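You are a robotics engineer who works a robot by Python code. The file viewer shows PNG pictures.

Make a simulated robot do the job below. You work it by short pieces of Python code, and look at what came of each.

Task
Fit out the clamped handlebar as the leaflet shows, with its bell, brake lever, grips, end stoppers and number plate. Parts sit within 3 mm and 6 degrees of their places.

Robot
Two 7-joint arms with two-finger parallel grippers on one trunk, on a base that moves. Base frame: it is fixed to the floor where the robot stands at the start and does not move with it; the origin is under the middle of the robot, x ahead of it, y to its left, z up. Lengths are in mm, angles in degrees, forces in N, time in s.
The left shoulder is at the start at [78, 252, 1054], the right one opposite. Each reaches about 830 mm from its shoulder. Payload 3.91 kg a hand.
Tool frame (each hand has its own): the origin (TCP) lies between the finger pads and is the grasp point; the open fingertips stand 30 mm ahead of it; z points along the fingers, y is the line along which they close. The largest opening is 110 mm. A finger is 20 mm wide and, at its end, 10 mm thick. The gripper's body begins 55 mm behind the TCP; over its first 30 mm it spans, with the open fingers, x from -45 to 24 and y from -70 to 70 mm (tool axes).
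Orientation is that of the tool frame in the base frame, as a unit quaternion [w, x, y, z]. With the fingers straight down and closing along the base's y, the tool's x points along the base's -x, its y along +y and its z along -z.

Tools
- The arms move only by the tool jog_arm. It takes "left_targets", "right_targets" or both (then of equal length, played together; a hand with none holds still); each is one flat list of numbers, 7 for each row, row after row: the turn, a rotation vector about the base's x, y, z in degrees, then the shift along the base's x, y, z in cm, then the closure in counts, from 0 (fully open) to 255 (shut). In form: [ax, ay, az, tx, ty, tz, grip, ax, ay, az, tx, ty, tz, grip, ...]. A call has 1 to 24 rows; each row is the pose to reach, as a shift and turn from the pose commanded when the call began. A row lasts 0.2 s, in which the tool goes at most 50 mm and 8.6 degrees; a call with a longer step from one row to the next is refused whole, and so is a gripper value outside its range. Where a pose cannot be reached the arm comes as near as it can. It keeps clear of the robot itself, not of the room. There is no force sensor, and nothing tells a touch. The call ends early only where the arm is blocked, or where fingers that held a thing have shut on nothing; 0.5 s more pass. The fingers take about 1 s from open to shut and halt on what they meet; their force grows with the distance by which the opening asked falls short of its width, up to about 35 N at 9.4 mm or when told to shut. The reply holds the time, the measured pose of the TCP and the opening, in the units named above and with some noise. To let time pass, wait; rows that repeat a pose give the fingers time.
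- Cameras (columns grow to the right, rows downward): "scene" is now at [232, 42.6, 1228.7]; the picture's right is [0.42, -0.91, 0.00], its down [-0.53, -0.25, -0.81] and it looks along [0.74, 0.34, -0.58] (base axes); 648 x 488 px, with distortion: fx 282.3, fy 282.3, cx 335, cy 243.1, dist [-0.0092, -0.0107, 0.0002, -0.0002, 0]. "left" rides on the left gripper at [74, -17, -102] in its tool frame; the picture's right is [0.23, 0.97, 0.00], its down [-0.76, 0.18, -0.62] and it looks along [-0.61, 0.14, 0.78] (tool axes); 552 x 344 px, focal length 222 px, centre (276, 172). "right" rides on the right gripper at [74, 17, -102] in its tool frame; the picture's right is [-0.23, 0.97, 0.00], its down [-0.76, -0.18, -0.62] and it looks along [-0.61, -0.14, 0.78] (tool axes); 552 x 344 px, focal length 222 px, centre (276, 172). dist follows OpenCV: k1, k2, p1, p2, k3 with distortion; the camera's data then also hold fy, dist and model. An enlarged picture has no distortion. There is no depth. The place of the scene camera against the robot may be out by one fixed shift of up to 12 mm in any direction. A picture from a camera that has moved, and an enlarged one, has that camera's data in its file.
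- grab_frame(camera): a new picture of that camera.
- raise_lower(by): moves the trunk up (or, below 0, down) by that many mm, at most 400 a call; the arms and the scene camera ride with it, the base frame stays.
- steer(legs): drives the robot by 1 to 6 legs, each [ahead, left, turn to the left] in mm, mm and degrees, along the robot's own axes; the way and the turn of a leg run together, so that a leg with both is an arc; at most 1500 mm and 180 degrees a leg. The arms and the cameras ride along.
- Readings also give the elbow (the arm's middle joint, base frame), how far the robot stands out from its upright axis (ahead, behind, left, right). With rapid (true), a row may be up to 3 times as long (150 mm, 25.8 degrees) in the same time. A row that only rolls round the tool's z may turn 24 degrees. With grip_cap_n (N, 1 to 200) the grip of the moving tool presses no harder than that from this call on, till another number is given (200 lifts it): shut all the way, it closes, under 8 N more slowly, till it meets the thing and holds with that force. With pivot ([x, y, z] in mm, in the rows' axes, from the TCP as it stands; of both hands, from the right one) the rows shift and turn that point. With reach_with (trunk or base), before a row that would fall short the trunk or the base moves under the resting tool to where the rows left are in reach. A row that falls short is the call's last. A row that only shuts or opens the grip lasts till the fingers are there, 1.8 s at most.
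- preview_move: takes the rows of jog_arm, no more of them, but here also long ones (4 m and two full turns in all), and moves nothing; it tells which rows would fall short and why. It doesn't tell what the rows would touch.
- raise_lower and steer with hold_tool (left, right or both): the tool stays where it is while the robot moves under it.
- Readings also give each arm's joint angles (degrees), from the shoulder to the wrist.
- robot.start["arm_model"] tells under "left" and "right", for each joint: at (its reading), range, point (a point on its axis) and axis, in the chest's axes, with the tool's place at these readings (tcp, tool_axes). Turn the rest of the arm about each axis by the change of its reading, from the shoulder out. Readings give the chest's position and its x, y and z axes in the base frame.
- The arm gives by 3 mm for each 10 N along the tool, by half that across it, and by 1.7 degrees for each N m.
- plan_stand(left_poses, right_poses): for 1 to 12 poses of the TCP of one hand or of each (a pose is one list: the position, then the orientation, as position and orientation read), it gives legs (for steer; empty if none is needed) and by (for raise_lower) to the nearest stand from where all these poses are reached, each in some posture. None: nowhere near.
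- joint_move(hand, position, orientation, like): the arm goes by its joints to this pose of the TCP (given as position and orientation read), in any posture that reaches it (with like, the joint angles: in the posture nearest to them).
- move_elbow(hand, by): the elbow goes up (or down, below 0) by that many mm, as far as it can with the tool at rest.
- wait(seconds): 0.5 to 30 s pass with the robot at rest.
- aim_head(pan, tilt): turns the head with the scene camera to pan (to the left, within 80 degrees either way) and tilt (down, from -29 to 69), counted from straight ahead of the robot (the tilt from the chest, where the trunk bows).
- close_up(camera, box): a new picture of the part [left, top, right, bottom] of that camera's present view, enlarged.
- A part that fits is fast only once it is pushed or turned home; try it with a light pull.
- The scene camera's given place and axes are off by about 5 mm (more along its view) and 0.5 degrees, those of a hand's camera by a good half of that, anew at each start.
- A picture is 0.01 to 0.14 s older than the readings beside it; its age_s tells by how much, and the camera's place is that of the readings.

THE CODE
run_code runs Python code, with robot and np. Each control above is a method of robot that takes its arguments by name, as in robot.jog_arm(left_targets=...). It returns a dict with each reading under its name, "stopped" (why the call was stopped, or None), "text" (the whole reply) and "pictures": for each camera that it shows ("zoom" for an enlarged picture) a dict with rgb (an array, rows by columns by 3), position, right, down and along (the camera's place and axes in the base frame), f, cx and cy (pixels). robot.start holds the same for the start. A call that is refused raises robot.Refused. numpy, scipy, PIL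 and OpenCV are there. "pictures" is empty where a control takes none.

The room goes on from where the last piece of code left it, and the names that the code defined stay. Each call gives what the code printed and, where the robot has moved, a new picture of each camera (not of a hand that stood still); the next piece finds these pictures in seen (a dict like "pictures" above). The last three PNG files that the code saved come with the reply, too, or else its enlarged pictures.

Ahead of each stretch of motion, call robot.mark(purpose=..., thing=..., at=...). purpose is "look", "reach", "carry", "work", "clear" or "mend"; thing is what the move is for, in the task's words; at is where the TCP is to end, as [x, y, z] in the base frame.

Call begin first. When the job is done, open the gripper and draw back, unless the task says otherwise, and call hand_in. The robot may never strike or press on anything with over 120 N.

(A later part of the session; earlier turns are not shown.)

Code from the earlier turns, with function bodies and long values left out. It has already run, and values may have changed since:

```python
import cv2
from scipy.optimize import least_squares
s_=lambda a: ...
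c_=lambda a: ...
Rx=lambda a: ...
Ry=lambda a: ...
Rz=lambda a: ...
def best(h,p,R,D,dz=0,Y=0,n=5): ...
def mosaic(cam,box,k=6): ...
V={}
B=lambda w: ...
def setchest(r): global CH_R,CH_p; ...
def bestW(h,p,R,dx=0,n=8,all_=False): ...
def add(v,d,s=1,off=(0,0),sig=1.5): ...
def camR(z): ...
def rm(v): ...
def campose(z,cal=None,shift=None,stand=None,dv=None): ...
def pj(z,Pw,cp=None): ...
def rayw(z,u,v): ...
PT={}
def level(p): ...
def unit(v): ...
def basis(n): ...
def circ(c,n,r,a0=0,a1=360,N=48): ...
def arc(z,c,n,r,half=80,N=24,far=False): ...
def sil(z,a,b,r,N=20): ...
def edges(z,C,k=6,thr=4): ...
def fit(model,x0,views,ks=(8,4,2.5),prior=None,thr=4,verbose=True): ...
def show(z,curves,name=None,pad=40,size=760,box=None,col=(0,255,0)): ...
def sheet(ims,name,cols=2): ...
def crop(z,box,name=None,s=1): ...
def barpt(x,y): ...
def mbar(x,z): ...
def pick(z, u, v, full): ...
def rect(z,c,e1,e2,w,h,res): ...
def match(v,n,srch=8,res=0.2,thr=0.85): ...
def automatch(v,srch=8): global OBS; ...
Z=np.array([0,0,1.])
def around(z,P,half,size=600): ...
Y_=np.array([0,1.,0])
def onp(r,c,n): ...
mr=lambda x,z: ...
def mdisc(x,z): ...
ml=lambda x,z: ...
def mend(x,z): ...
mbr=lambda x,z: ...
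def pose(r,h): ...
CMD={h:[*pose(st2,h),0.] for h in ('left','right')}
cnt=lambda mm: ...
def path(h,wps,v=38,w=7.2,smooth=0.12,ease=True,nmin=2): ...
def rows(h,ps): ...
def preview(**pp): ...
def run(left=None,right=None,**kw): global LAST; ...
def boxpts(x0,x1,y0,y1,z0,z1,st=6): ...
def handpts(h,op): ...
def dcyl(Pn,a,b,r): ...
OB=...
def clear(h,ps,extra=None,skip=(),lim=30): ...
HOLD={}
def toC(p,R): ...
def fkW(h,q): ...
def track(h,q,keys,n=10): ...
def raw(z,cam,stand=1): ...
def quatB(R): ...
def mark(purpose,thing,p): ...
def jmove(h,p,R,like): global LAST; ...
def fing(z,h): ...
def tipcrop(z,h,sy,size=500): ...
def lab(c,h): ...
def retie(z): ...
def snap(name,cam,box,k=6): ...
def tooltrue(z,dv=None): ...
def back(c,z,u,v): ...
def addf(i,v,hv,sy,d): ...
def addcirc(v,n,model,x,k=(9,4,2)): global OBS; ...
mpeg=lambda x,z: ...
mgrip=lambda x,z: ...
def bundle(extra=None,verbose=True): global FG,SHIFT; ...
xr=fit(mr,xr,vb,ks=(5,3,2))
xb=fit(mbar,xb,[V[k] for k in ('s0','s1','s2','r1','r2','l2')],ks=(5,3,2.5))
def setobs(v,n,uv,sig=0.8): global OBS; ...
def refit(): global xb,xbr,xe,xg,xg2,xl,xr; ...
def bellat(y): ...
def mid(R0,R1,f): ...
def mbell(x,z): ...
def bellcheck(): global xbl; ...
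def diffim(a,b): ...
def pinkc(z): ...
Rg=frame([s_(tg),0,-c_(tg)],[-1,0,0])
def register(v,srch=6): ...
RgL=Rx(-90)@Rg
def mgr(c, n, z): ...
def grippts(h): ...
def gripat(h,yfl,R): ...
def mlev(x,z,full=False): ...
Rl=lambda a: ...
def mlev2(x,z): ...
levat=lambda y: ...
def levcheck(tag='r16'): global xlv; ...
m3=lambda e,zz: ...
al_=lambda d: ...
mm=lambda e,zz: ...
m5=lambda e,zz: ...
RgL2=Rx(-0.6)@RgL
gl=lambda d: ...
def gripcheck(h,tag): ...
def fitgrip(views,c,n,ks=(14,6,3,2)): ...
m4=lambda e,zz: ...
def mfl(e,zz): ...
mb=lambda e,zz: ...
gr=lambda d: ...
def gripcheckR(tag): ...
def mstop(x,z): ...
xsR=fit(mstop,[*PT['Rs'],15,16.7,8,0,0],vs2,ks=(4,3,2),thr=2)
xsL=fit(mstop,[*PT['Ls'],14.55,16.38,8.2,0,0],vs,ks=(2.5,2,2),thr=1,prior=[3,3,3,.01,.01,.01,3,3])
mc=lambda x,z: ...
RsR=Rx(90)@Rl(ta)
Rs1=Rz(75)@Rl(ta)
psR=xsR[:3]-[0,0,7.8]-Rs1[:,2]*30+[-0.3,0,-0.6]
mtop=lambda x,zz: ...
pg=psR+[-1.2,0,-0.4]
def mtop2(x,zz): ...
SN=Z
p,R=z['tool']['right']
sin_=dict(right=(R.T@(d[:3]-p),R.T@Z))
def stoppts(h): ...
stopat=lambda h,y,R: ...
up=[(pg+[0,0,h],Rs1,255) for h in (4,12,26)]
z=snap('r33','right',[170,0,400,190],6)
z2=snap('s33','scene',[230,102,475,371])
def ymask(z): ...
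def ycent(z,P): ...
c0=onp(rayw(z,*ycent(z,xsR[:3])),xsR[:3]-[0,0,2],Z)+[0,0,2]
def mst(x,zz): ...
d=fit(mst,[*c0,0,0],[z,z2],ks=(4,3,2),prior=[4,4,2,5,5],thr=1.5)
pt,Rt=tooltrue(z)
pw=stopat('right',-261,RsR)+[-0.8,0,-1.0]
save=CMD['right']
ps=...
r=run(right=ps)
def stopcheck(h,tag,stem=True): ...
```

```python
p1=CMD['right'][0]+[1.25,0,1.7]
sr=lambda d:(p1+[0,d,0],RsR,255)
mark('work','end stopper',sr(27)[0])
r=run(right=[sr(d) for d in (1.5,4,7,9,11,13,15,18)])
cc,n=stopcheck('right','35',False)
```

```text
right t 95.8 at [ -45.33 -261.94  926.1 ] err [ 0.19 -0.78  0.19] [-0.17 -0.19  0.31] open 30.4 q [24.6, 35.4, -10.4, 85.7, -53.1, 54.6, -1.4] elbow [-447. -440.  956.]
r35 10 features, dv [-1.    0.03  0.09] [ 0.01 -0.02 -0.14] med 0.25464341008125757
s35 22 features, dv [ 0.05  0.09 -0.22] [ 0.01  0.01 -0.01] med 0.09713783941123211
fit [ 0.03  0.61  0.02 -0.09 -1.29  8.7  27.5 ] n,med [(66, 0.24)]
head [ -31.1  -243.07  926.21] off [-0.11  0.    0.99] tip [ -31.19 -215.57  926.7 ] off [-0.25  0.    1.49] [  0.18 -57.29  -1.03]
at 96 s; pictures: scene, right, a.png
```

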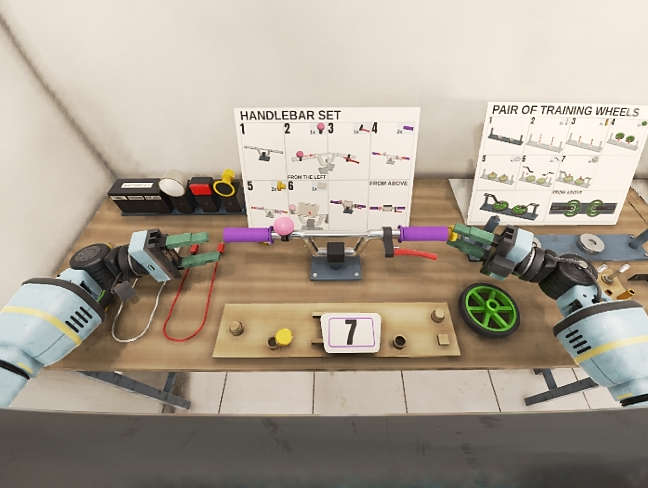

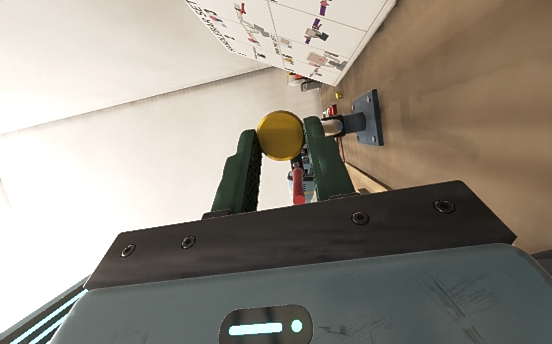

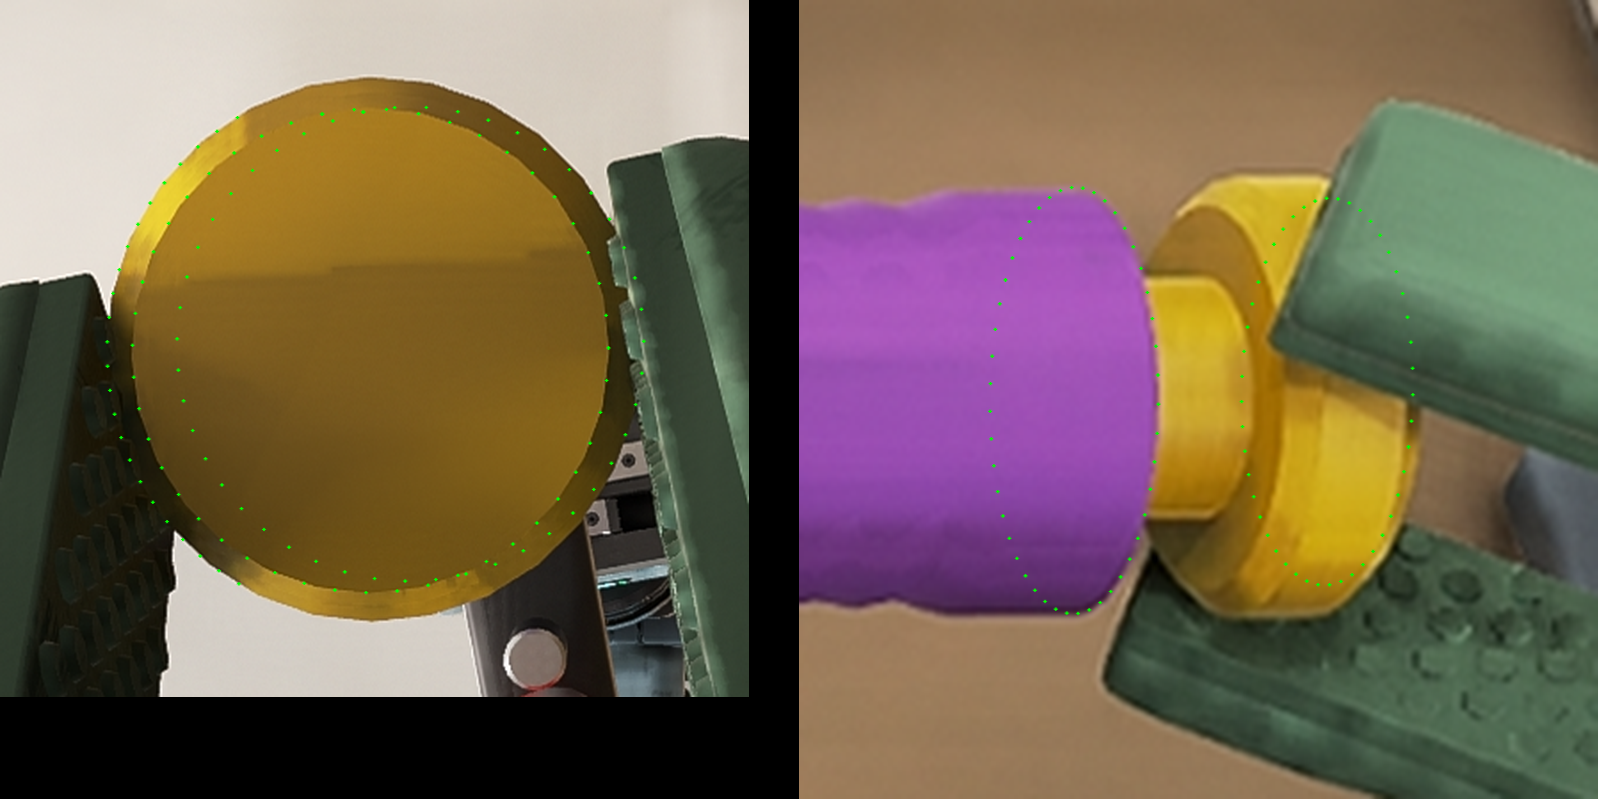

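```python
p1=p1+[0,0,-0.6]
r=run(right=[sr(d) for d in (20,23,26,29,32,34)])
cc,n=stopcheck('right','36',False)
```

```text
right t 97.2 at [ -45.31 -251.69  924.3 ] err [ 0.2  -6.53 -1.01] [-0.32 -0.13 -0.17] open 30.4 q [24.5, 34.9, -11.3, 86.9, -54.1, 52.7, -0.8] elbow [-446. -437.  952.]
r36 8 features, dv [-0.82 -0.34  1.24] [ 0.1  -0.09 -0.01] med 0.17731363917903312
s36 22 features, dv [ 0.12  0.18 -0.29] [ 0.01  0.   -0.01] med 0.08859626624968088
fit [ 0.04  0.57  0.02 -0.1  -1.11  8.7  27.5 ] n,med [(67, 0.23)]
head [ -31.12 -233.37  925.68] off [-0.14  0.    0.47] tip [ -31.03 -205.87  926.06] off [-0.11  0.    0.85] [ -0.18 -57.29  -0.78]
at 97 s; pictures: scene, right, a.png
```

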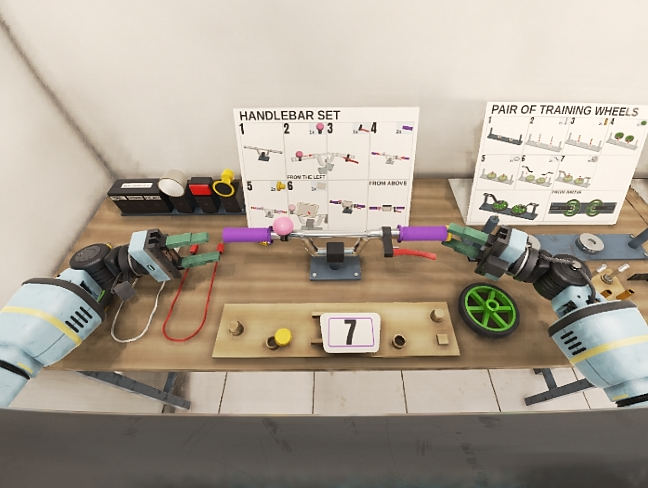

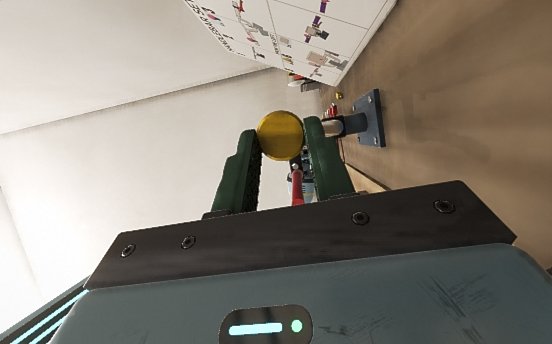

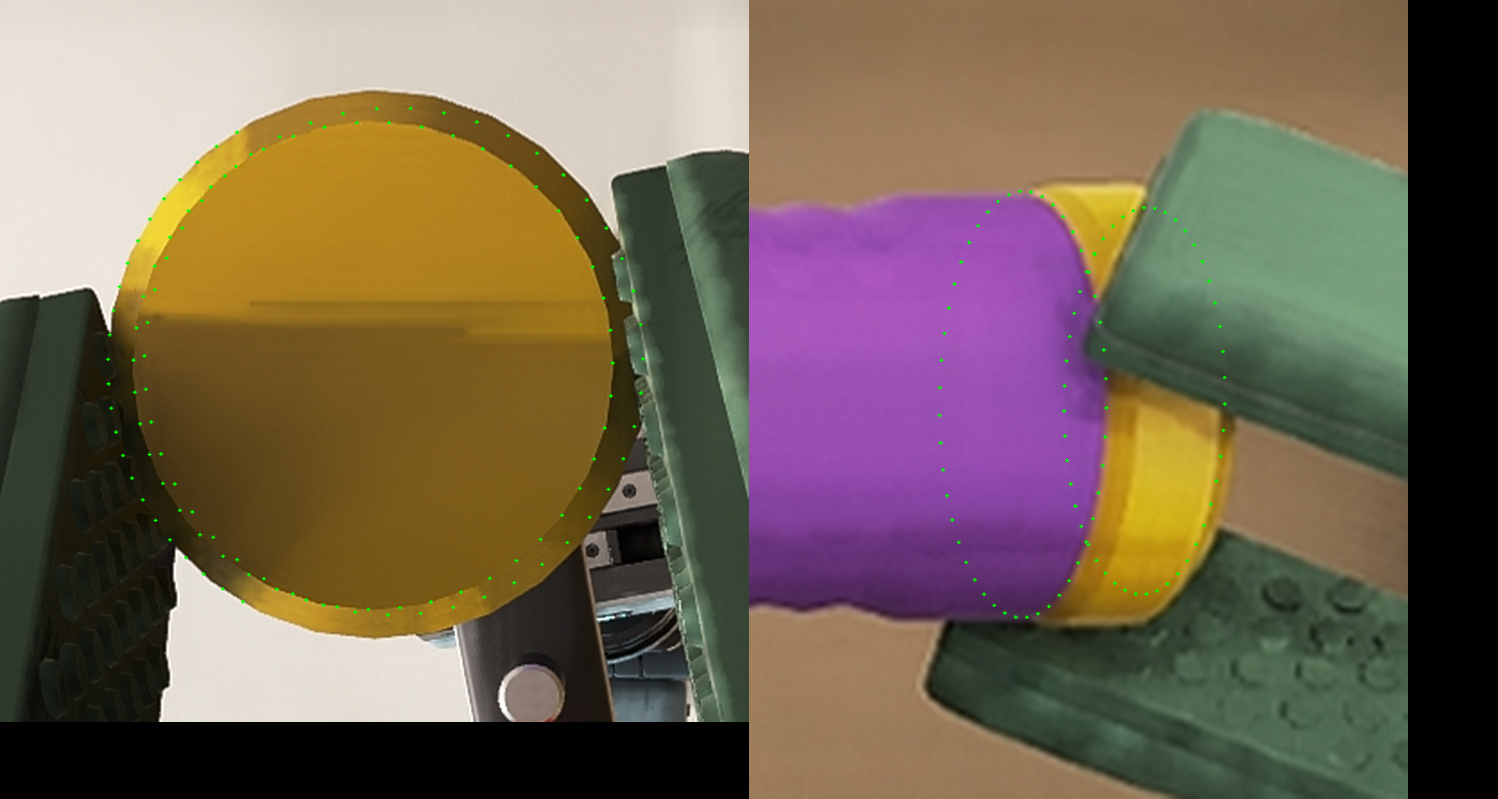

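```python
r=run(right=[sr(d) for d in (30,27,24.7)])
cc,n=stopcheck('right','37',False)
```

```text
right t 98.1 at [ -45.22 -251.72  924.3 ] err [ 0.3   2.74 -1.01] [-0.21 -0.08  0.08] open 30.4 q [24.5, 34.9, -11.2, 86.5, -53.8, 53.3, -1.1] elbow [-444. -436.  953.]
r37 10 features, dv [-0.83 -0.43  1.28] [ 0.06 -0.17 -0.02] med 0.20729076500214205
s37 22 features, dv [ 0.07  0.08 -0.23] [ 0.01  0.01 -0.01] med 0.08969170748179067
fit [ 0.03  0.58  0.02 -0.12 -0.97  8.7  27.5 ] n,med [(68, 0.22)]
head [ -31.08 -233.39  925.59] off [-0.11  0.    0.38] tip [ -31.09 -205.89  925.91] off [-0.17  0.    0.71] [  0.02 -57.29  -0.68]
at 98 s; pictures: scene, a.png
```

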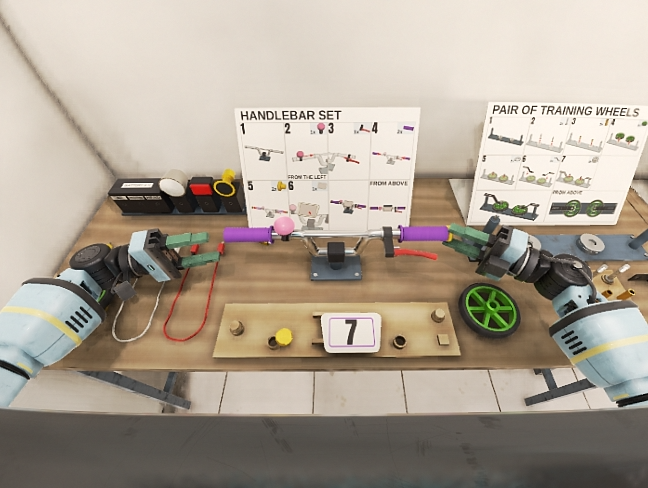

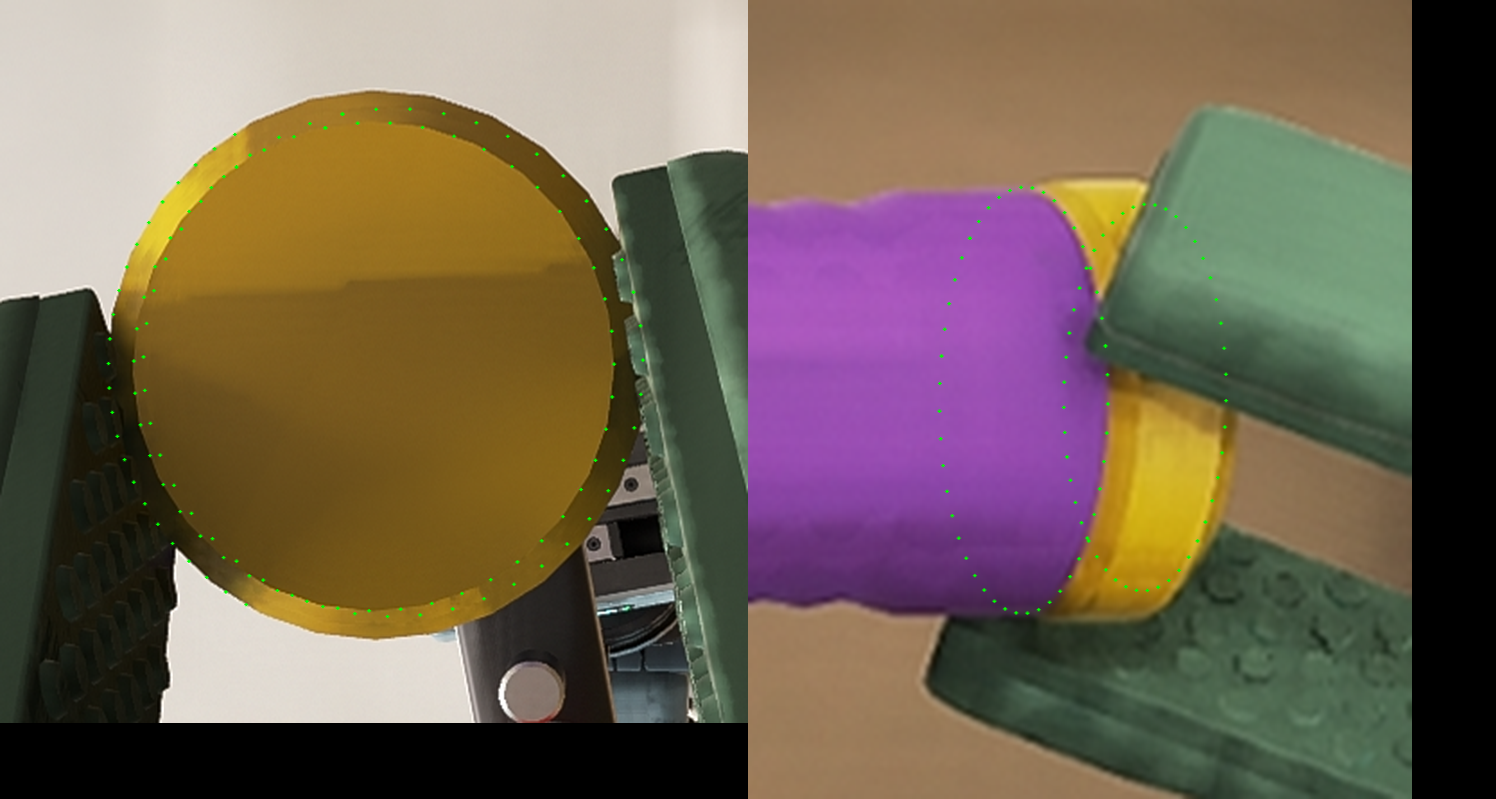

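```python
OB['gripR']=(barpt(xb,-127),barpt(xb,-233.4),16.4)
pn=sr(27.2)[0]
rel=[(pn,RsR,255),(pn,RsR,cnt(54))]
save=CMD['right'];CMD['right']=list(rel[-1])
psr=rel+path('right',[(pn+[-55,-35,15],RsR,cnt(70))],v=28)
CMD['right']=save
clear('right',psr[1:])
mark('clear','end stopper',psr[-1][0])
r=run(right=psr)
nL=unit([np.radians(1.3),np.radians(-3.3),1]);Rt_=rm(np.cross(Z,nL))
Rs2=Rt_@Rz(-60)@Rg;psL=xsL[:3]-nL*7.6-Rs2[:,2]*30
OB['cupL']=([-221,129.3,805],[-221,129.3,827.4],13);OB['pegL']=([*xr[:2],805],[*xr[:2],835],15)
ps=path('left',[([-160,215,925],mid(RgL2,Rs2,.5),cnt(54)),(psL+[0,4,48],Rs2,cnt(54)),(psL,Rs2,cnt(48))],v=30,w=7.5,smooth=0.22)
clear('left',ps);pv=preview(left=ps);assert 'every row' in pv['text']
pv=preview(left=ps[1::3]+[ps[-1],(psL+[0,0,50],Rs2,100),(barpt(xb,275)-RgL[:,2]*30,RgL,100),(barpt(xb,228)-RgL[:,2]*30,RgL,100)]);assert 'every row' in pv['text']
mark('reach','end stopper',psL)
r=run(left=ps)
z=snap('l38','left',[120,60,420,225],5);register('l38');z2=snap('s38','scene',[230,102,475,371]);register('s38')
SN=nL
c0=onp(rayw(z,*ycent(z,xsL[:3])),xsL[:3]-[0,0,4],Z)+[0,0,4]
mst=lambda x,zz:[circ(x[:3],SN,14.5),arc(zz,x[:3]-SN*8,SN,16.4,60)]
d=fit(mst,c0,[z],ks=(4,3,2),prior=[4,4,.5],thr=1.5);pt,Rt=tooltrue(z)
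print('tip centre rel. top',pt+Rt@[0,0,30]-d,(Rt_@Rz(-60)).T@(pt+Rt@[0,0,30]-d))
sheet([show(z,mst(d,z)+fing(z,'left'),size=750),show(z2,mst(xsL,z2)+fing(z2,'left'),size=750)],'a.png')
```

```text
rows 5 near: {('fing', 'bar'): (16.1, 0), ('fing', 'gripR'): (9.7, 1), ('body', 'wheel'): (25.3, 0), ('cam', 'post'): (25.3, 0)}
right t 100.1 at [-100.7  -288.54  939.7 ] err [-0.18 -1.58 -0.61] [-0.32 -0.13 -0.01] open 70.7 q [12.7, 40.9, -3.5, 96.3, -49.2, 53.4, -1.1] elbow [-500. -470.  965.]
rows 18 near: {('fing', 'gripL'): (25.7, 0), ('fing', 'Lstop'): (6.8, 17), ('fing', 'cupL'): (11.0, 17), ('fing', 'table'): (19.1, 17)}
preview: every row is in reach
preview: every row is in reach
left t 104.2 at [-215.31  115.    856.6 ] err [ 0.01  2.19 -0.99] [-0.12  0.03 -0.25] open 48.2 q [58.2, 37.6, -72.2, 124.0, 48.7, -90.1, 17.4] elbow [-315.  435. 1020.]
l38 no features
s38 29 features, dv [-0.09 -0.04 -0.23] [ 0.02  0.   -0.  ] med 0.08701130467878215
fit [-215.77  112.04  835.36] n,med [(25, 0.79)]
tip centre rel. top [ 2.89 -0.82 -8.42] [ 2.66  2.02 -8.29]
at 104 s; pictures: scene, right, left, a.png
```

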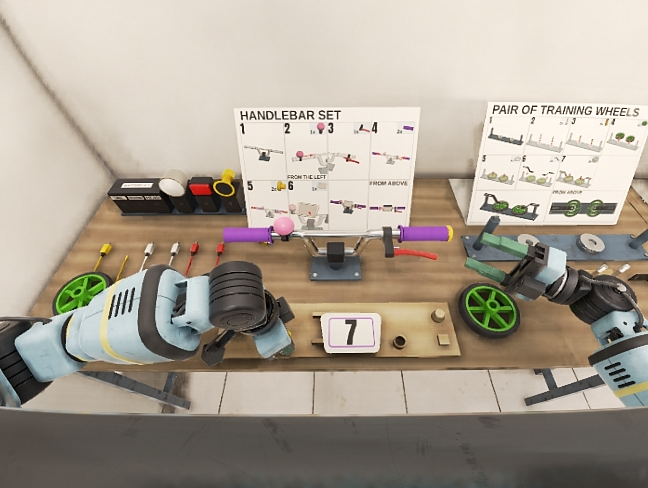

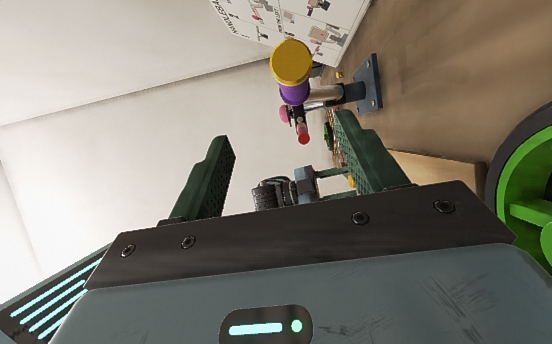

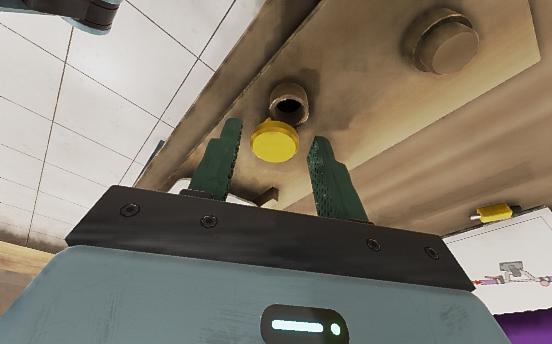

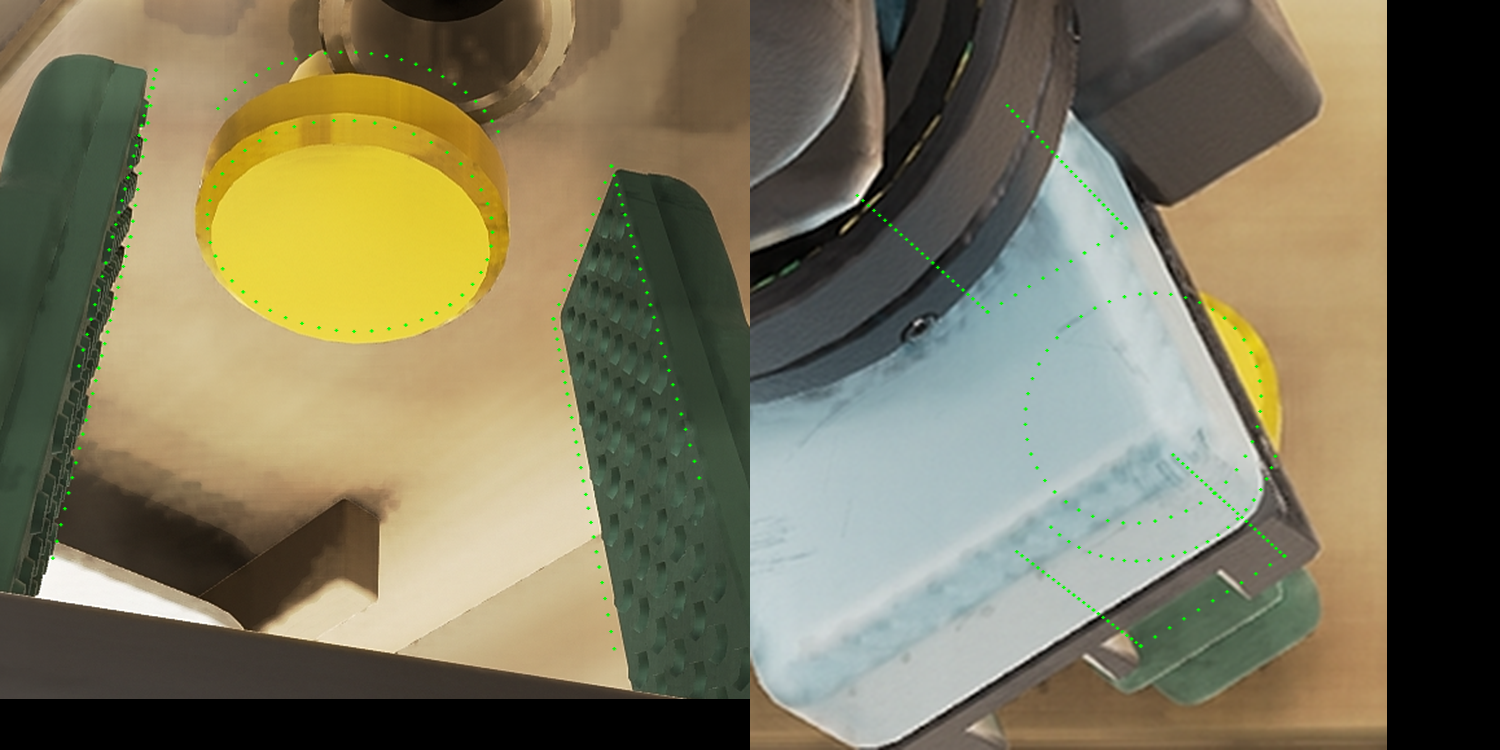

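```python
def topfit(z,P,n0,zsig=2.0):
    u=pj(z,P)[0].astype(int);a=cv2.GaussianBlur(z['rgb'],(0,0),1.0);m=np.zeros((a.shape[0]+2,a.shape[1]+2),np.uint8)
    cv2.floodFill(a,m,(int(u[0]),int(u[1])),0,(16,16,24),(16,16,24),4|cv2.FLOODFILL_FIXED_RANGE|cv2.FLOODFILL_MASK_ONLY)
    mm_=cv2.morphologyEx(m[1:-1,1:-1],cv2.MORPH_OPEN,cv2.getStructuringElement(cv2.MORPH_ELLIPSE,(21,21)))
    cn=max(cv2.findContours(mm_,cv2.RETR_EXTERNAL,cv2.CHAIN_APPROX_NONE)[0],key=len)[::5,0];R_=[rayw(z,*q) for q in cn];o=R_[0][0];D=np.array([q[1] for q in R_]);e1,e2=basis(n0)
    def res(x):
        n=unit(n0+np.radians(x[3])*e1+np.radians(x[4])*e2);c=P+x[:3];Q_=o+D*(((c-o)@n)/(D@n))[:,None]
        return np.r_[(np.linalg.norm(Q_-c,axis=1)-14.5)/0.2,x[:3]/[5,5,zsig],x[3:]/4]
    x=least_squares(res,np.zeros(5),loss='cauchy').x
    m2=lambda x,zz:(lambda n:[circ(P+x[:3],n,14.5),arc(zz,P+x[:3]-n*2,n,16.45,70),arc(zz,P+x[:3]-n*8,n,16.45,60)])(unit(n0+np.radians(x[3])*e1+np.radians(x[4])*e2))
    print('mask fit',x);x=fit(m2,x,[z],ks=(3,2),prior=[3,3,3,4,4],thr=1.5)
    return P+x[:3],unit(n0+np.radians(x[3])*e1+np.radians(x[4])*e2),m2(x,z)
z=V['l38'];c,n,ms=topfit(z,xsL[:3],nL);pt,Rt=tooltrue(z)
print(c,np.degrees(n),'tip centre rel. top',pt+Rt@[0,0,30]-c,(Rt_@Rz(-60)).T@(pt+Rt@[0,0,30]-c))
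z3=snap('r38','right',[300,150,392,207])
sheet([show(z,ms+fing(z,'left'),size=750),show(z3,mst(xsL,z3)+fing(z3,'left'),size=750)],'a.png')
```

```text
mask fit [-0.35  0.37 -2.17  0.75 -2.4 ]
fit [-0.99  1.13 -1.1   0.22 -1.58] n,med [(92, 0.29)]
[-213.68  109.8   834.4 ] [ 1.52 -4.87 57.07] tip centre rel. top [ 0.79  1.43 -7.47] [-0.38  1.33 -7.51]
at 104 s; pictures: a.png
```

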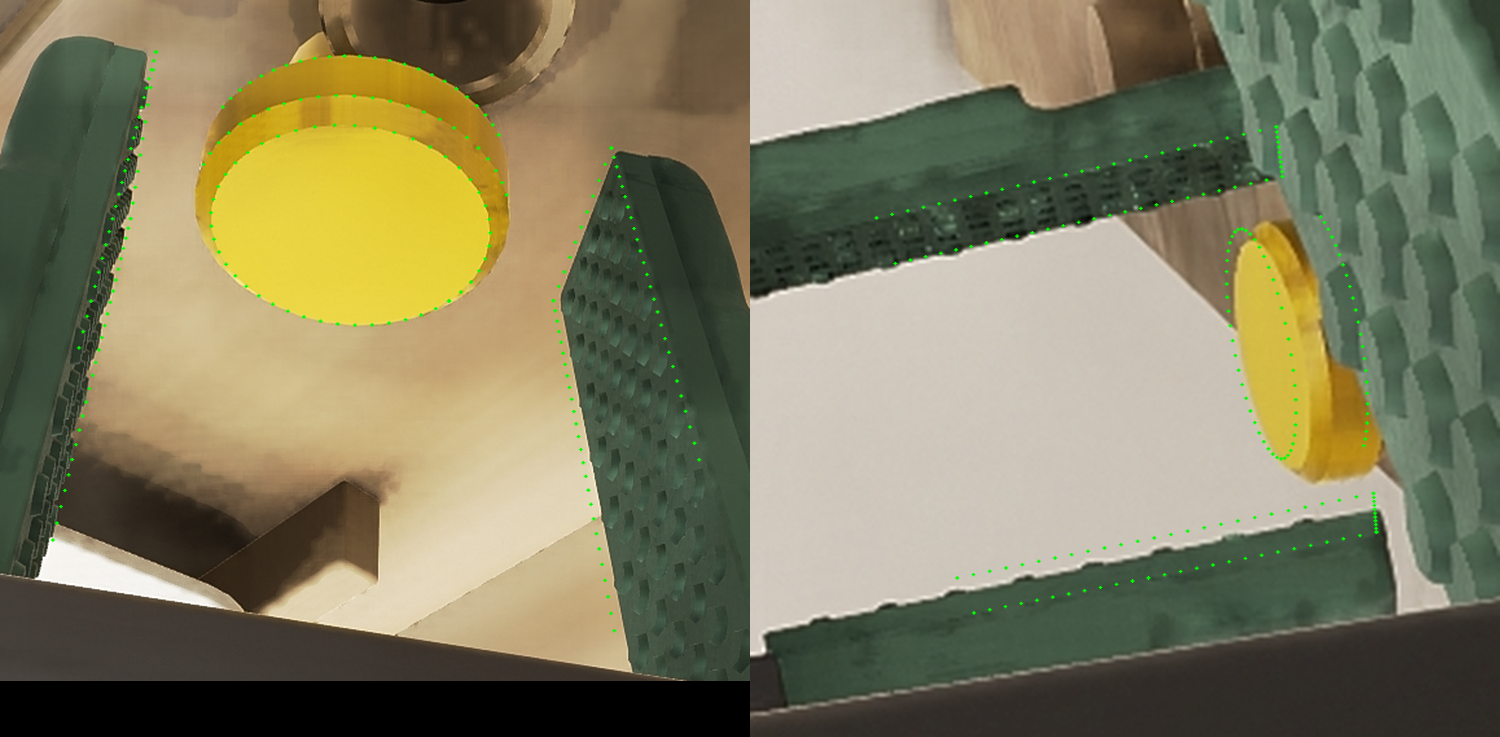

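```python
Rs3=Rx(1.2)@Rs2;pg=psL+Rs2[:,2]*30+[-0.8,-1.3,-0.3]-Rs3[:,2]*30
r=run(left=[(pg,Rs3,cnt(44)),(pg,Rs3,cnt(39)),(pg,Rs3,255)]);HOLD['left']=r['left_opening']
z=snap('l39','left',[205,95,343,181],4);p,R=z['tool']['left']
c,n,ms=topfit(z,p+R@[0,0,30]+nL*7.8,unit(Rx(1.2)@nL))
sin_['left']=(R.T@(c-p),R.T@n);print(sin_['left'],np.degrees(Rg@sin_['left'][1]))
show(z,ms,'a.png',size=600,pad=60)
OB.pop('Lstop')
pw=stopat('left',270.5,RgL)+[0,-1,0]
up=[(pg+[0,0,h],Rs3,255) for h in (4,12,26)]
up=[(p_+np.array([0.4,-0.9,0])*k,R_,g_) for (p_,R_,g_),k in zip(up,(0.7,1.6,2.2))]
save=CMD['left'];CMD['left']=list(up[-1])
ps=up+path('left',[(pg+[2,4,55],mid(Rs3,RgL,0.05),255),([-130,270,935],mid(Rs3,RgL,0.7),255),(pw+[-10,14,0],RgL,255),(pw,RgL,255)],w=8,smooth=0.18)
CMD['left']=save
clear('left',ps[2:],stoppts('left'));preview(left=ps);
```

```text
left t 105.2 at [-215.56  111.11  856.3 ] err [ 0.55  0.22 -1.06] [-0.03  0.18 -0.16] open 31.1 q [58.6, 36.5, -72.8, 123.8, 48.3, -91.8, 18.1] elbow [-312.  429. 1016.]
mask fit [ 0.99 -1.24 -1.38  2.6  -1.49]
fit [ 0.06 -0.26  0.1   1.33  0.26] n,med [(92, 0.21)]
(array([-1.74, -0.02, 22.28]), array([-0.21,  0.02, -0.98])) [ 0.38  1.12 57.28]
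rows 17 near: {('fing', 'cupL'): (25.8, 0), ('held', 'table'): (25.8, 0), ('held', 'cupL'): (7.1, 0), ('held', 'gripL'): (7.1, 16), ('held', 'bar'): (9.8, 16), ('fing', 'bar'): (28.9, 16), ('fing', 'gripL'): (25.4, 16)}
preview: every row is in reach
at 105 s; pictures: scene, left, a.png
```

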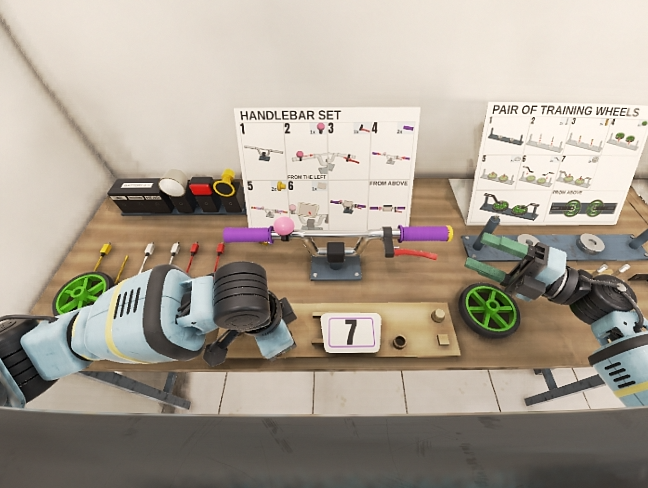

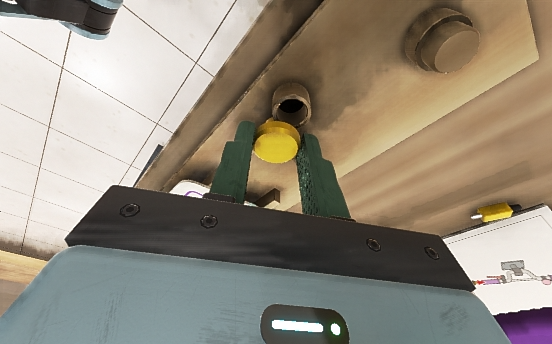

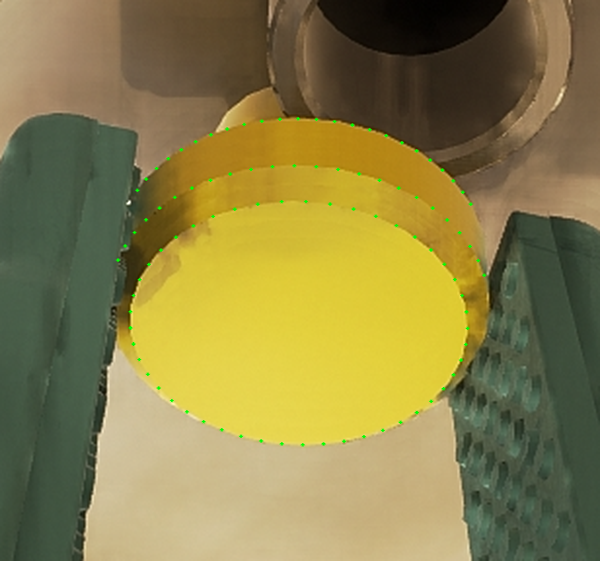

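```python
mark('carry','end stopper',stopat('left',243.2,RgL))
r=run(left=ps)
def stopcheck(h,tag,stem=True):
    sg=1 if h=='left' else -1
    z=snap(h[0]+tag,h,[150,0,400,215],6);register(h[0]+tag);z2=snap('s'+tag,'scene',[180,102,500,270]);register('s'+tag)
    pt,Rt=tooltrue(z);c=pt+Rt@sin_[h][0];n0=Rt@sin_[h][1]
    def m(x,zz):
        n=unit(n0+np.radians([x[3],0,x[4]]));cc=c+x[:3]
        if zz['cam']!='scene': return [circ(cc,n,14.5),arc(zz,cc-n*2,n,16.45,70),arc(zz,cc-n*8,n,16.45,55)]
        if not stem: return []
        return sil(zz,cc-n*14,cc-n*22,x[5],8)+[arc(zz,cc-n*x[6],n,x[5]-1.3,70,14,far=True)]
    x=fit(m,[0,0,0,0,0,8.85,24.8],[z,z2],ks=(4,3,2),prior=[3,3,3,4,4,.3,.5],thr=2)
    n=unit(n0+np.radians([x[3],0,x[4]]));cc=c+x[:3];tp=cc-n*x[6]
    print('head',cc,'off',cc-barpt(xb,cc[1]),'tip',tp,'off',tp-barpt(xb,tp[1]),np.degrees(n))
    G_=lambda zz:[circ(barpt(xb,4.9+sg*229.3),Y_,16)]
    sheet([show(z,m(x,z)+G_(z),size=750,pad=60),show(z2,m(x,z2)+G_(z2)+[circ(cc,n,14.5)],size=800,pad=40)],'a.png');return cc,n
cc,n=stopcheck('left','40')
```

```text
left t 109.4 at [-38.41 289.71 923.9 ] err [-2.01 -1.22 -1.22] [-0.07  0.25 -0.03] open 31.1 q [42.7, 42.4, -29.6, 64.4, 142.5, -75.9, -11.8] elbow [-374.  465. 1004.]
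l40 10 features, dv [0.38 0.48 1.11] [ 0.15 -0.07 -0.06] med 0.21795323914312803
s40 22 features, dv [ 0.06  0.07 -0.19] [ 0.01  0.   -0.01] med 0.0924883648708601
fit [ 0.21 -0.38 -0.06 -0.17 -0.01  8.98 24.63] n,med [(91, 0.27), (30, 0.27)]
head [-31.57 268.33 924.93] off [-1.5  0.  -0.2] tip [-31.7  243.7  925.39] off [-1.58  0.    0.26] [ 0.28 57.28 -1.08]
at 109 s; pictures: scene, left, a.png
```

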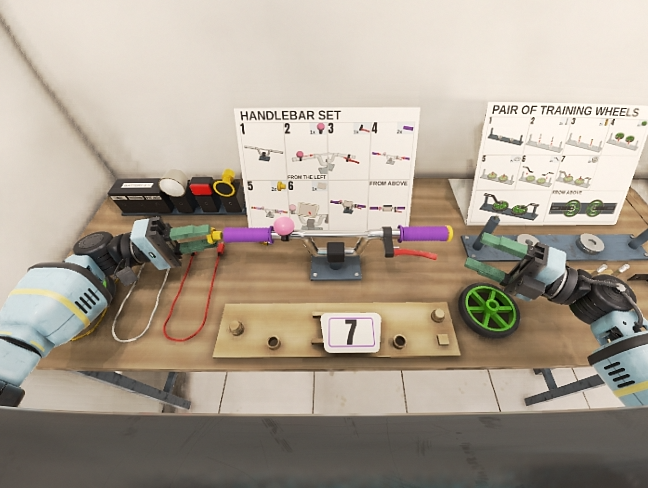

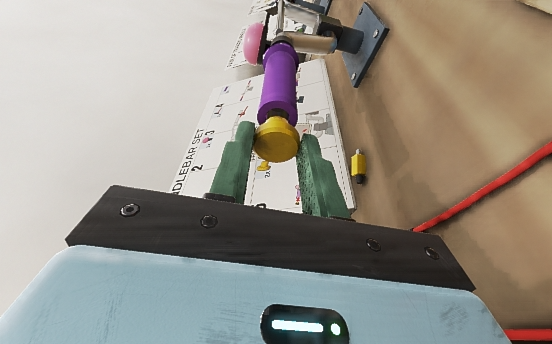

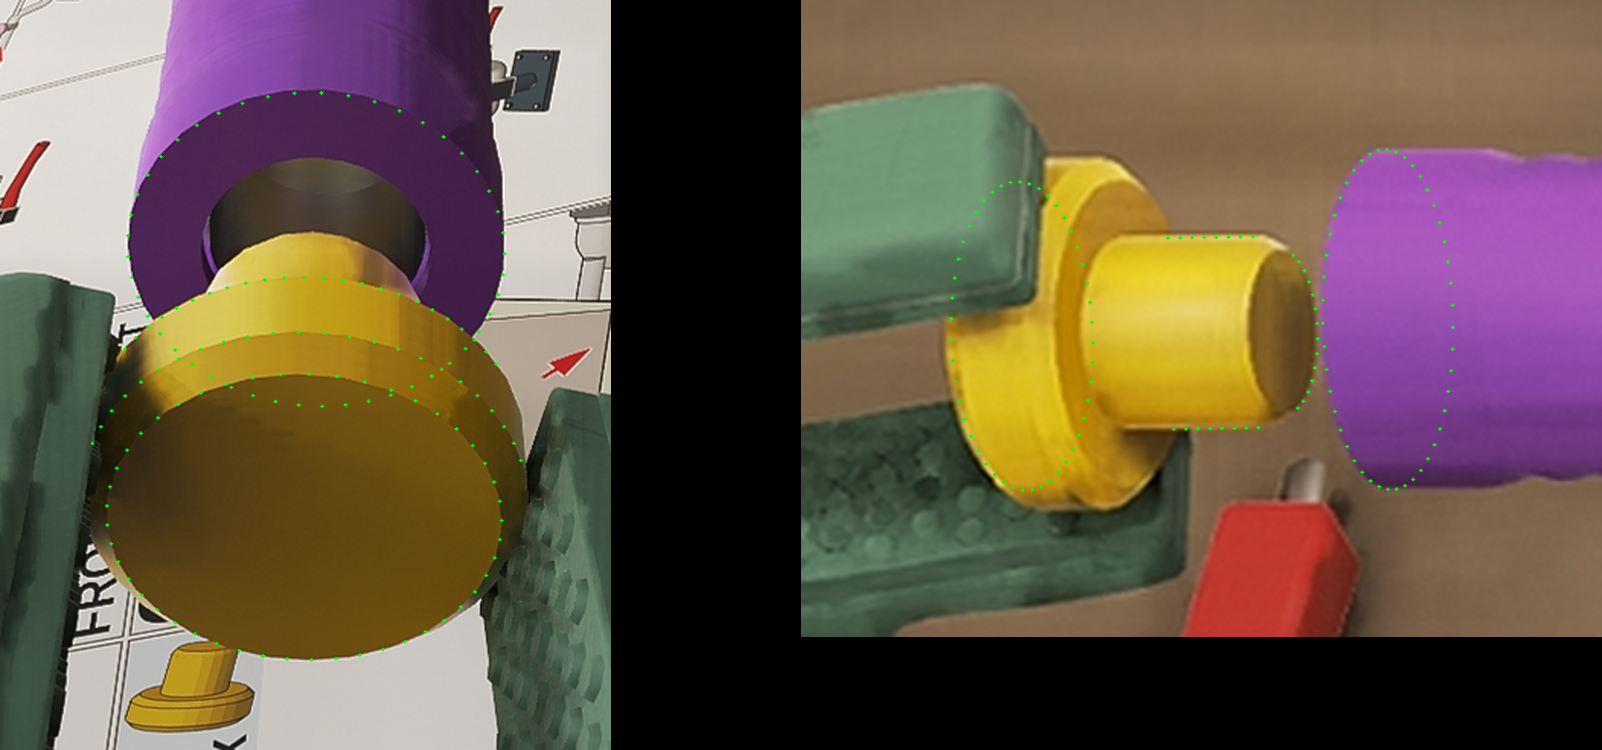

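```python
RsL=Rx(0.8)@RgL;p1=CMD['left'][0]+[1.45,0,0.45]
sl=lambda d:(p1+[0,-d,0],RsL,255)
mark('work','end stopper',sl(25.1)[0])
r=run(left=[sl(d) for d in (1.5,4,7,9,11,13,15,18)])
cc,n=stopcheck('left','41',False)
```

```text
left t 111.5 at [-34.98 274.01 925.8 ] err [-0.02  1.08  0.23] [ 0.1   0.28 -0.1 ] open 31.1 q [42.7, 41.7, -30.2, 66.6, 140.9, -73.4, -10.6] elbow [-376.  464. 1004.]
l41 9 features, dv [-0.77  0.21  0.07] [ 0.12 -0.06 -0.13] med 0.12990646916017567
s41 22 features, dv [ 0.07  0.13 -0.24] [ 0.01  0.   -0.01] med 0.09000482579017445
fit [-0.02 -0.13 -0.03  0.03 -0.    8.85 24.8 ] n,med [(92, 0.26)]
head [-29.68 252.46 925.48] off [0.42 0.   0.34] tip [-29.96 227.66 925.53] off [0.19 0.   0.39] [ 0.64 57.29 -0.13]
at 111 s; pictures: scene, left, a.png
```

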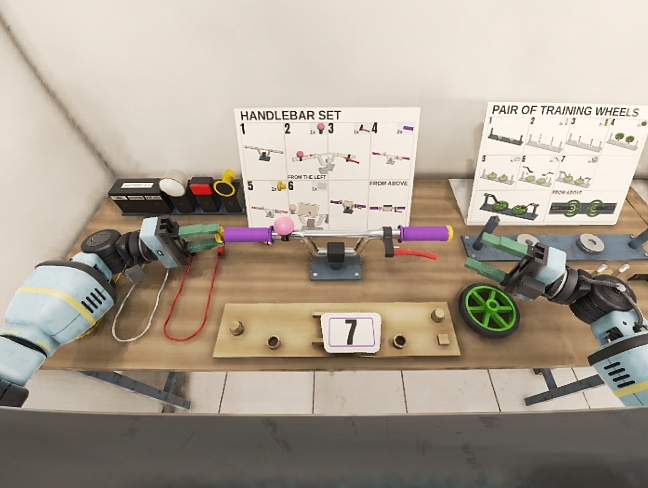

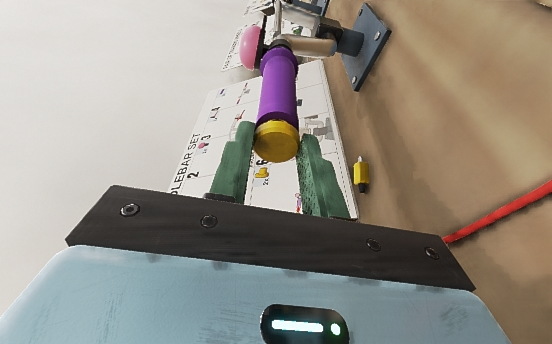

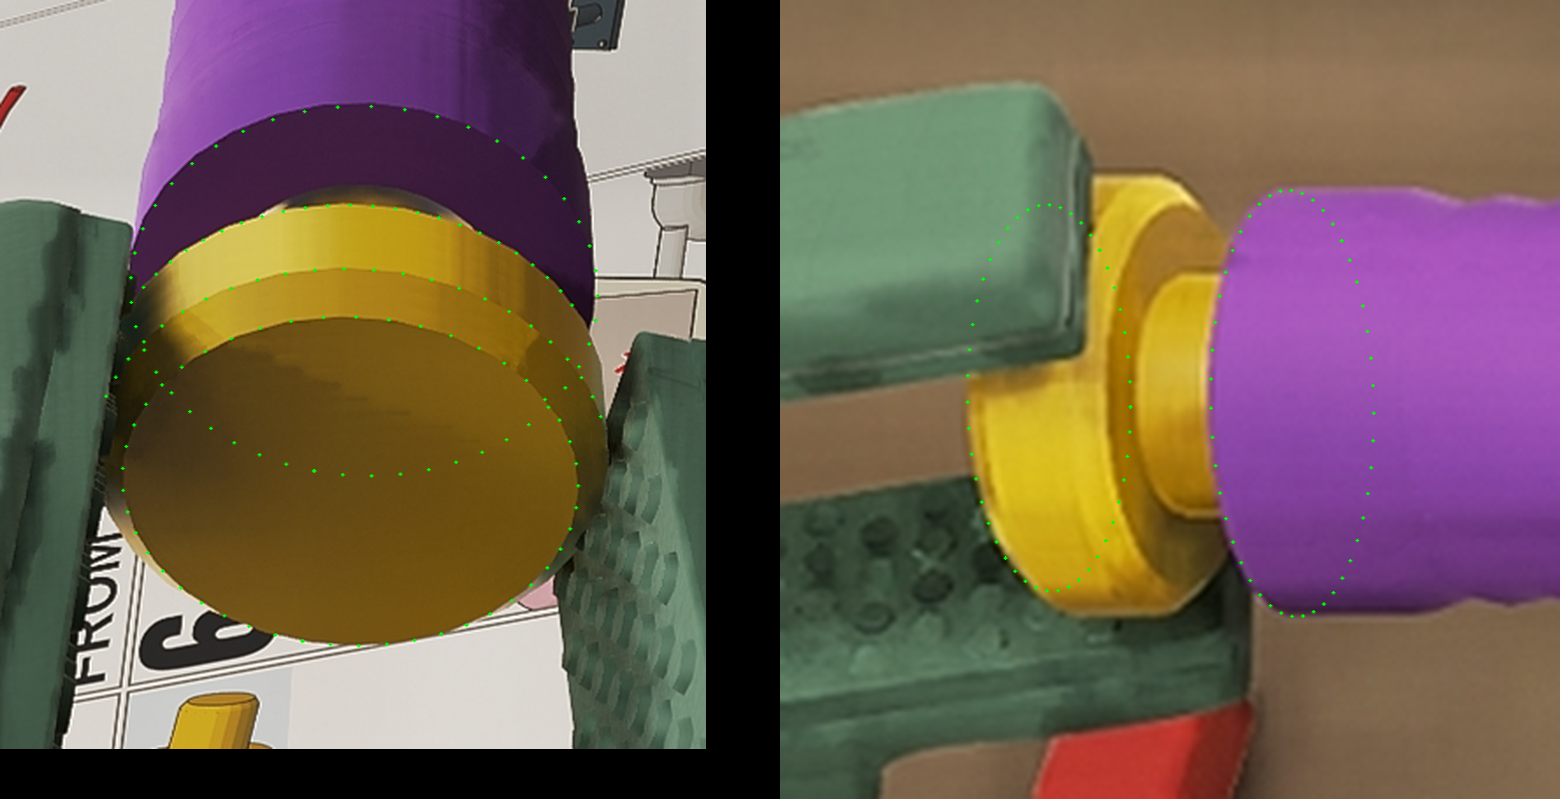

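```python
p1=p1+[-0.3,0,-0.3]
r=run(left=[sl(d) for d in (20,23,26,29,32,34.3)])
cc,n=stopcheck('left','42',False)
```

```text
left t 112.8 at [-36.47 265.78 924.8 ] err [-1.21  9.15 -0.47] [0.1  0.12 0.05] open 31.1 q [42.6, 42.1, -31.5, 68.6, 141.7, -71.0, -10.6] elbow [-374.  463. 1002.]
l42 9 features, dv [-0.09  0.01  0.73] [ 0.05 -0.01  0.03] med 0.1785278945681057
s42 22 features, dv [ 0.08  0.12 -0.23] [ 0.01  0.   -0.01] med 0.08706407381845338
fit [-0.07 -0.08 -0.02  0.02 -0.    8.85 24.8 ] n,med [(93, 0.23)]
head [-30.2  244.36 925.15] off [-0.08  0.    0.01] tip [-30.33 219.56 925.23] off [-0.17  0.    0.09] [ 0.31 57.29 -0.19]
at 113 s; pictures: scene, left, a.png
```

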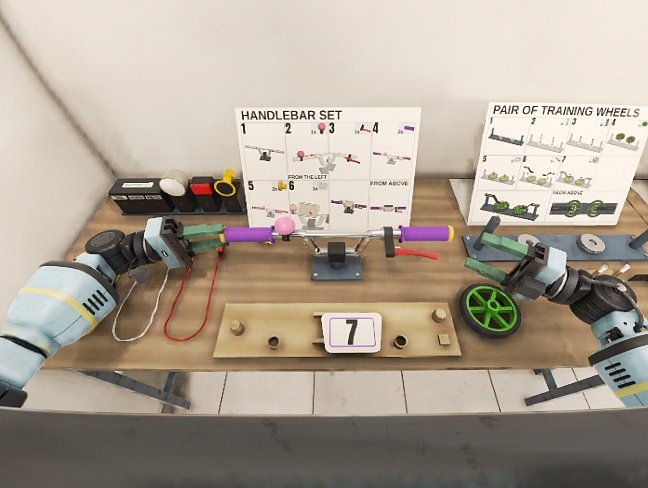

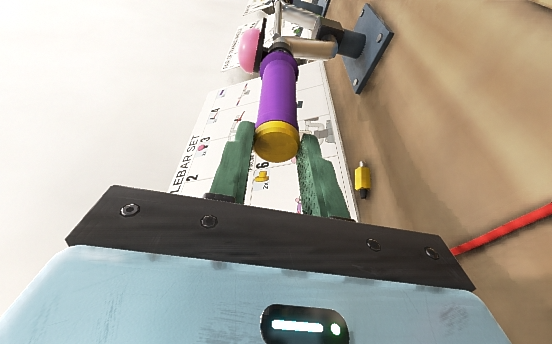

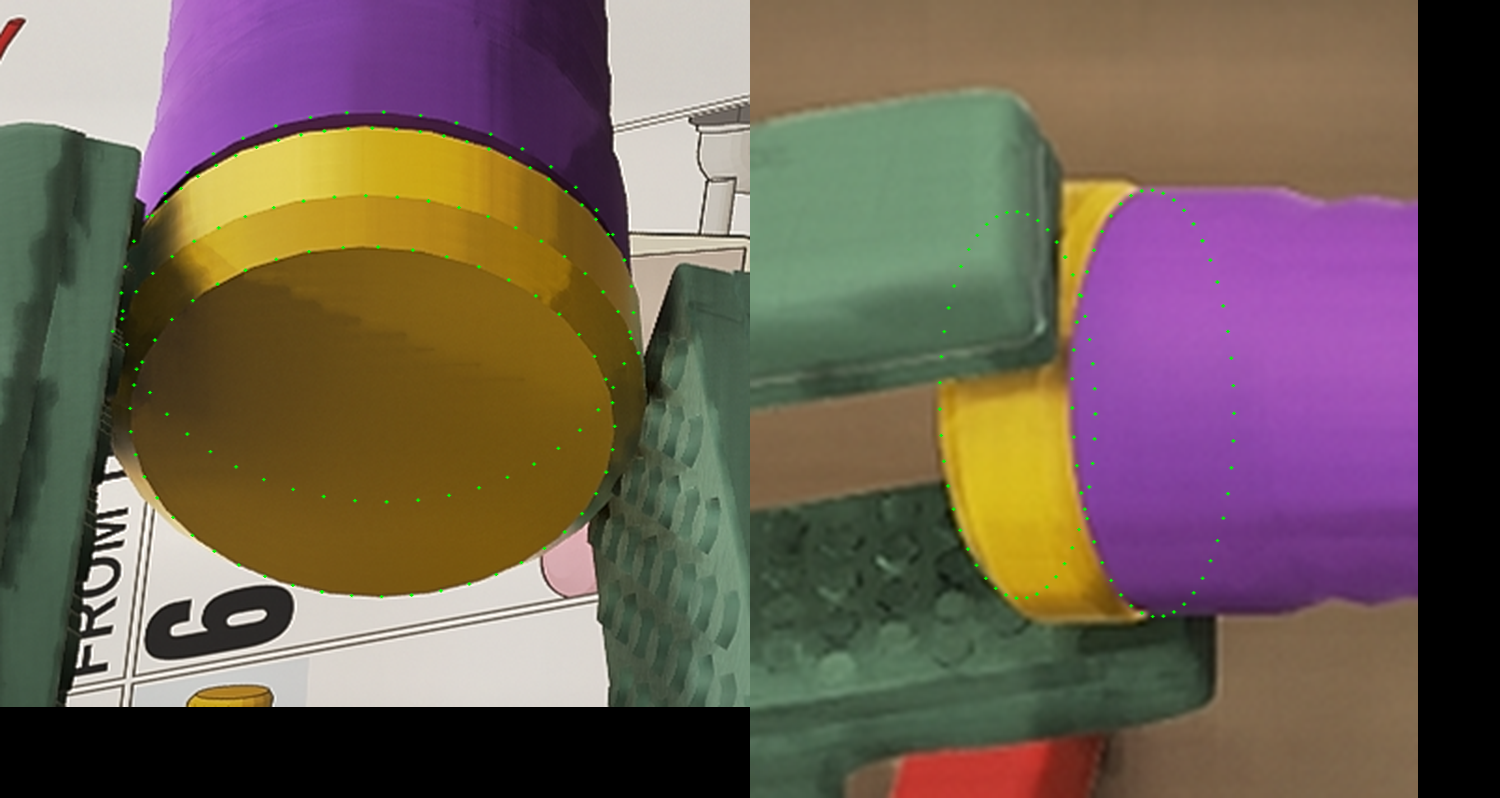

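```python
r=run(left=[sl(d) for d in (29,25,22.5)])
cc,n=stopcheck('left','43',False)
for k in ('pTL','pTR','pBL','pBR','p7'):print(k,PT[k])
```

```text
left t 113.6 at [-36.34 265.85 924.8 ] err [-1.08 -2.58 -0.47] [ 0.1   0.12 -0.1 ] open 31.1 q [42.6, 42.0, -31.2, 68.1, 141.7, -71.7, -10.7] elbow [-372.  465. 1002.]
l43 9 features, dv [-0.21  0.1   0.73] [ 0.09 -0.04 -0.04] med 0.15975373625539646
s43 22 features, dv [-0.    0.13 -0.18] [ 0.01  0.   -0.01] med 0.09744029129018374
fit [-0.1  -0.06 -0.02 -0.13  0.01  8.85 24.8 ] n,med [(92, 0.27)]
head [-30.42 244.4  925.16] off [-0.3   0.    0.02] tip [-30.59 219.6  925.22] off [-0.43  0.    0.08] [ 0.4  57.29 -0.14]
pTL [-174.05   19.94  828.46]
pTR [-174.02  -67.69  828.45]
pBL [-229.77   19.97  828.41]
pBR [-229.79  -67.64  828.45]
p7 [-181.01  -16.93  828.51]
at 114 s; pictures: scene, a.png
```

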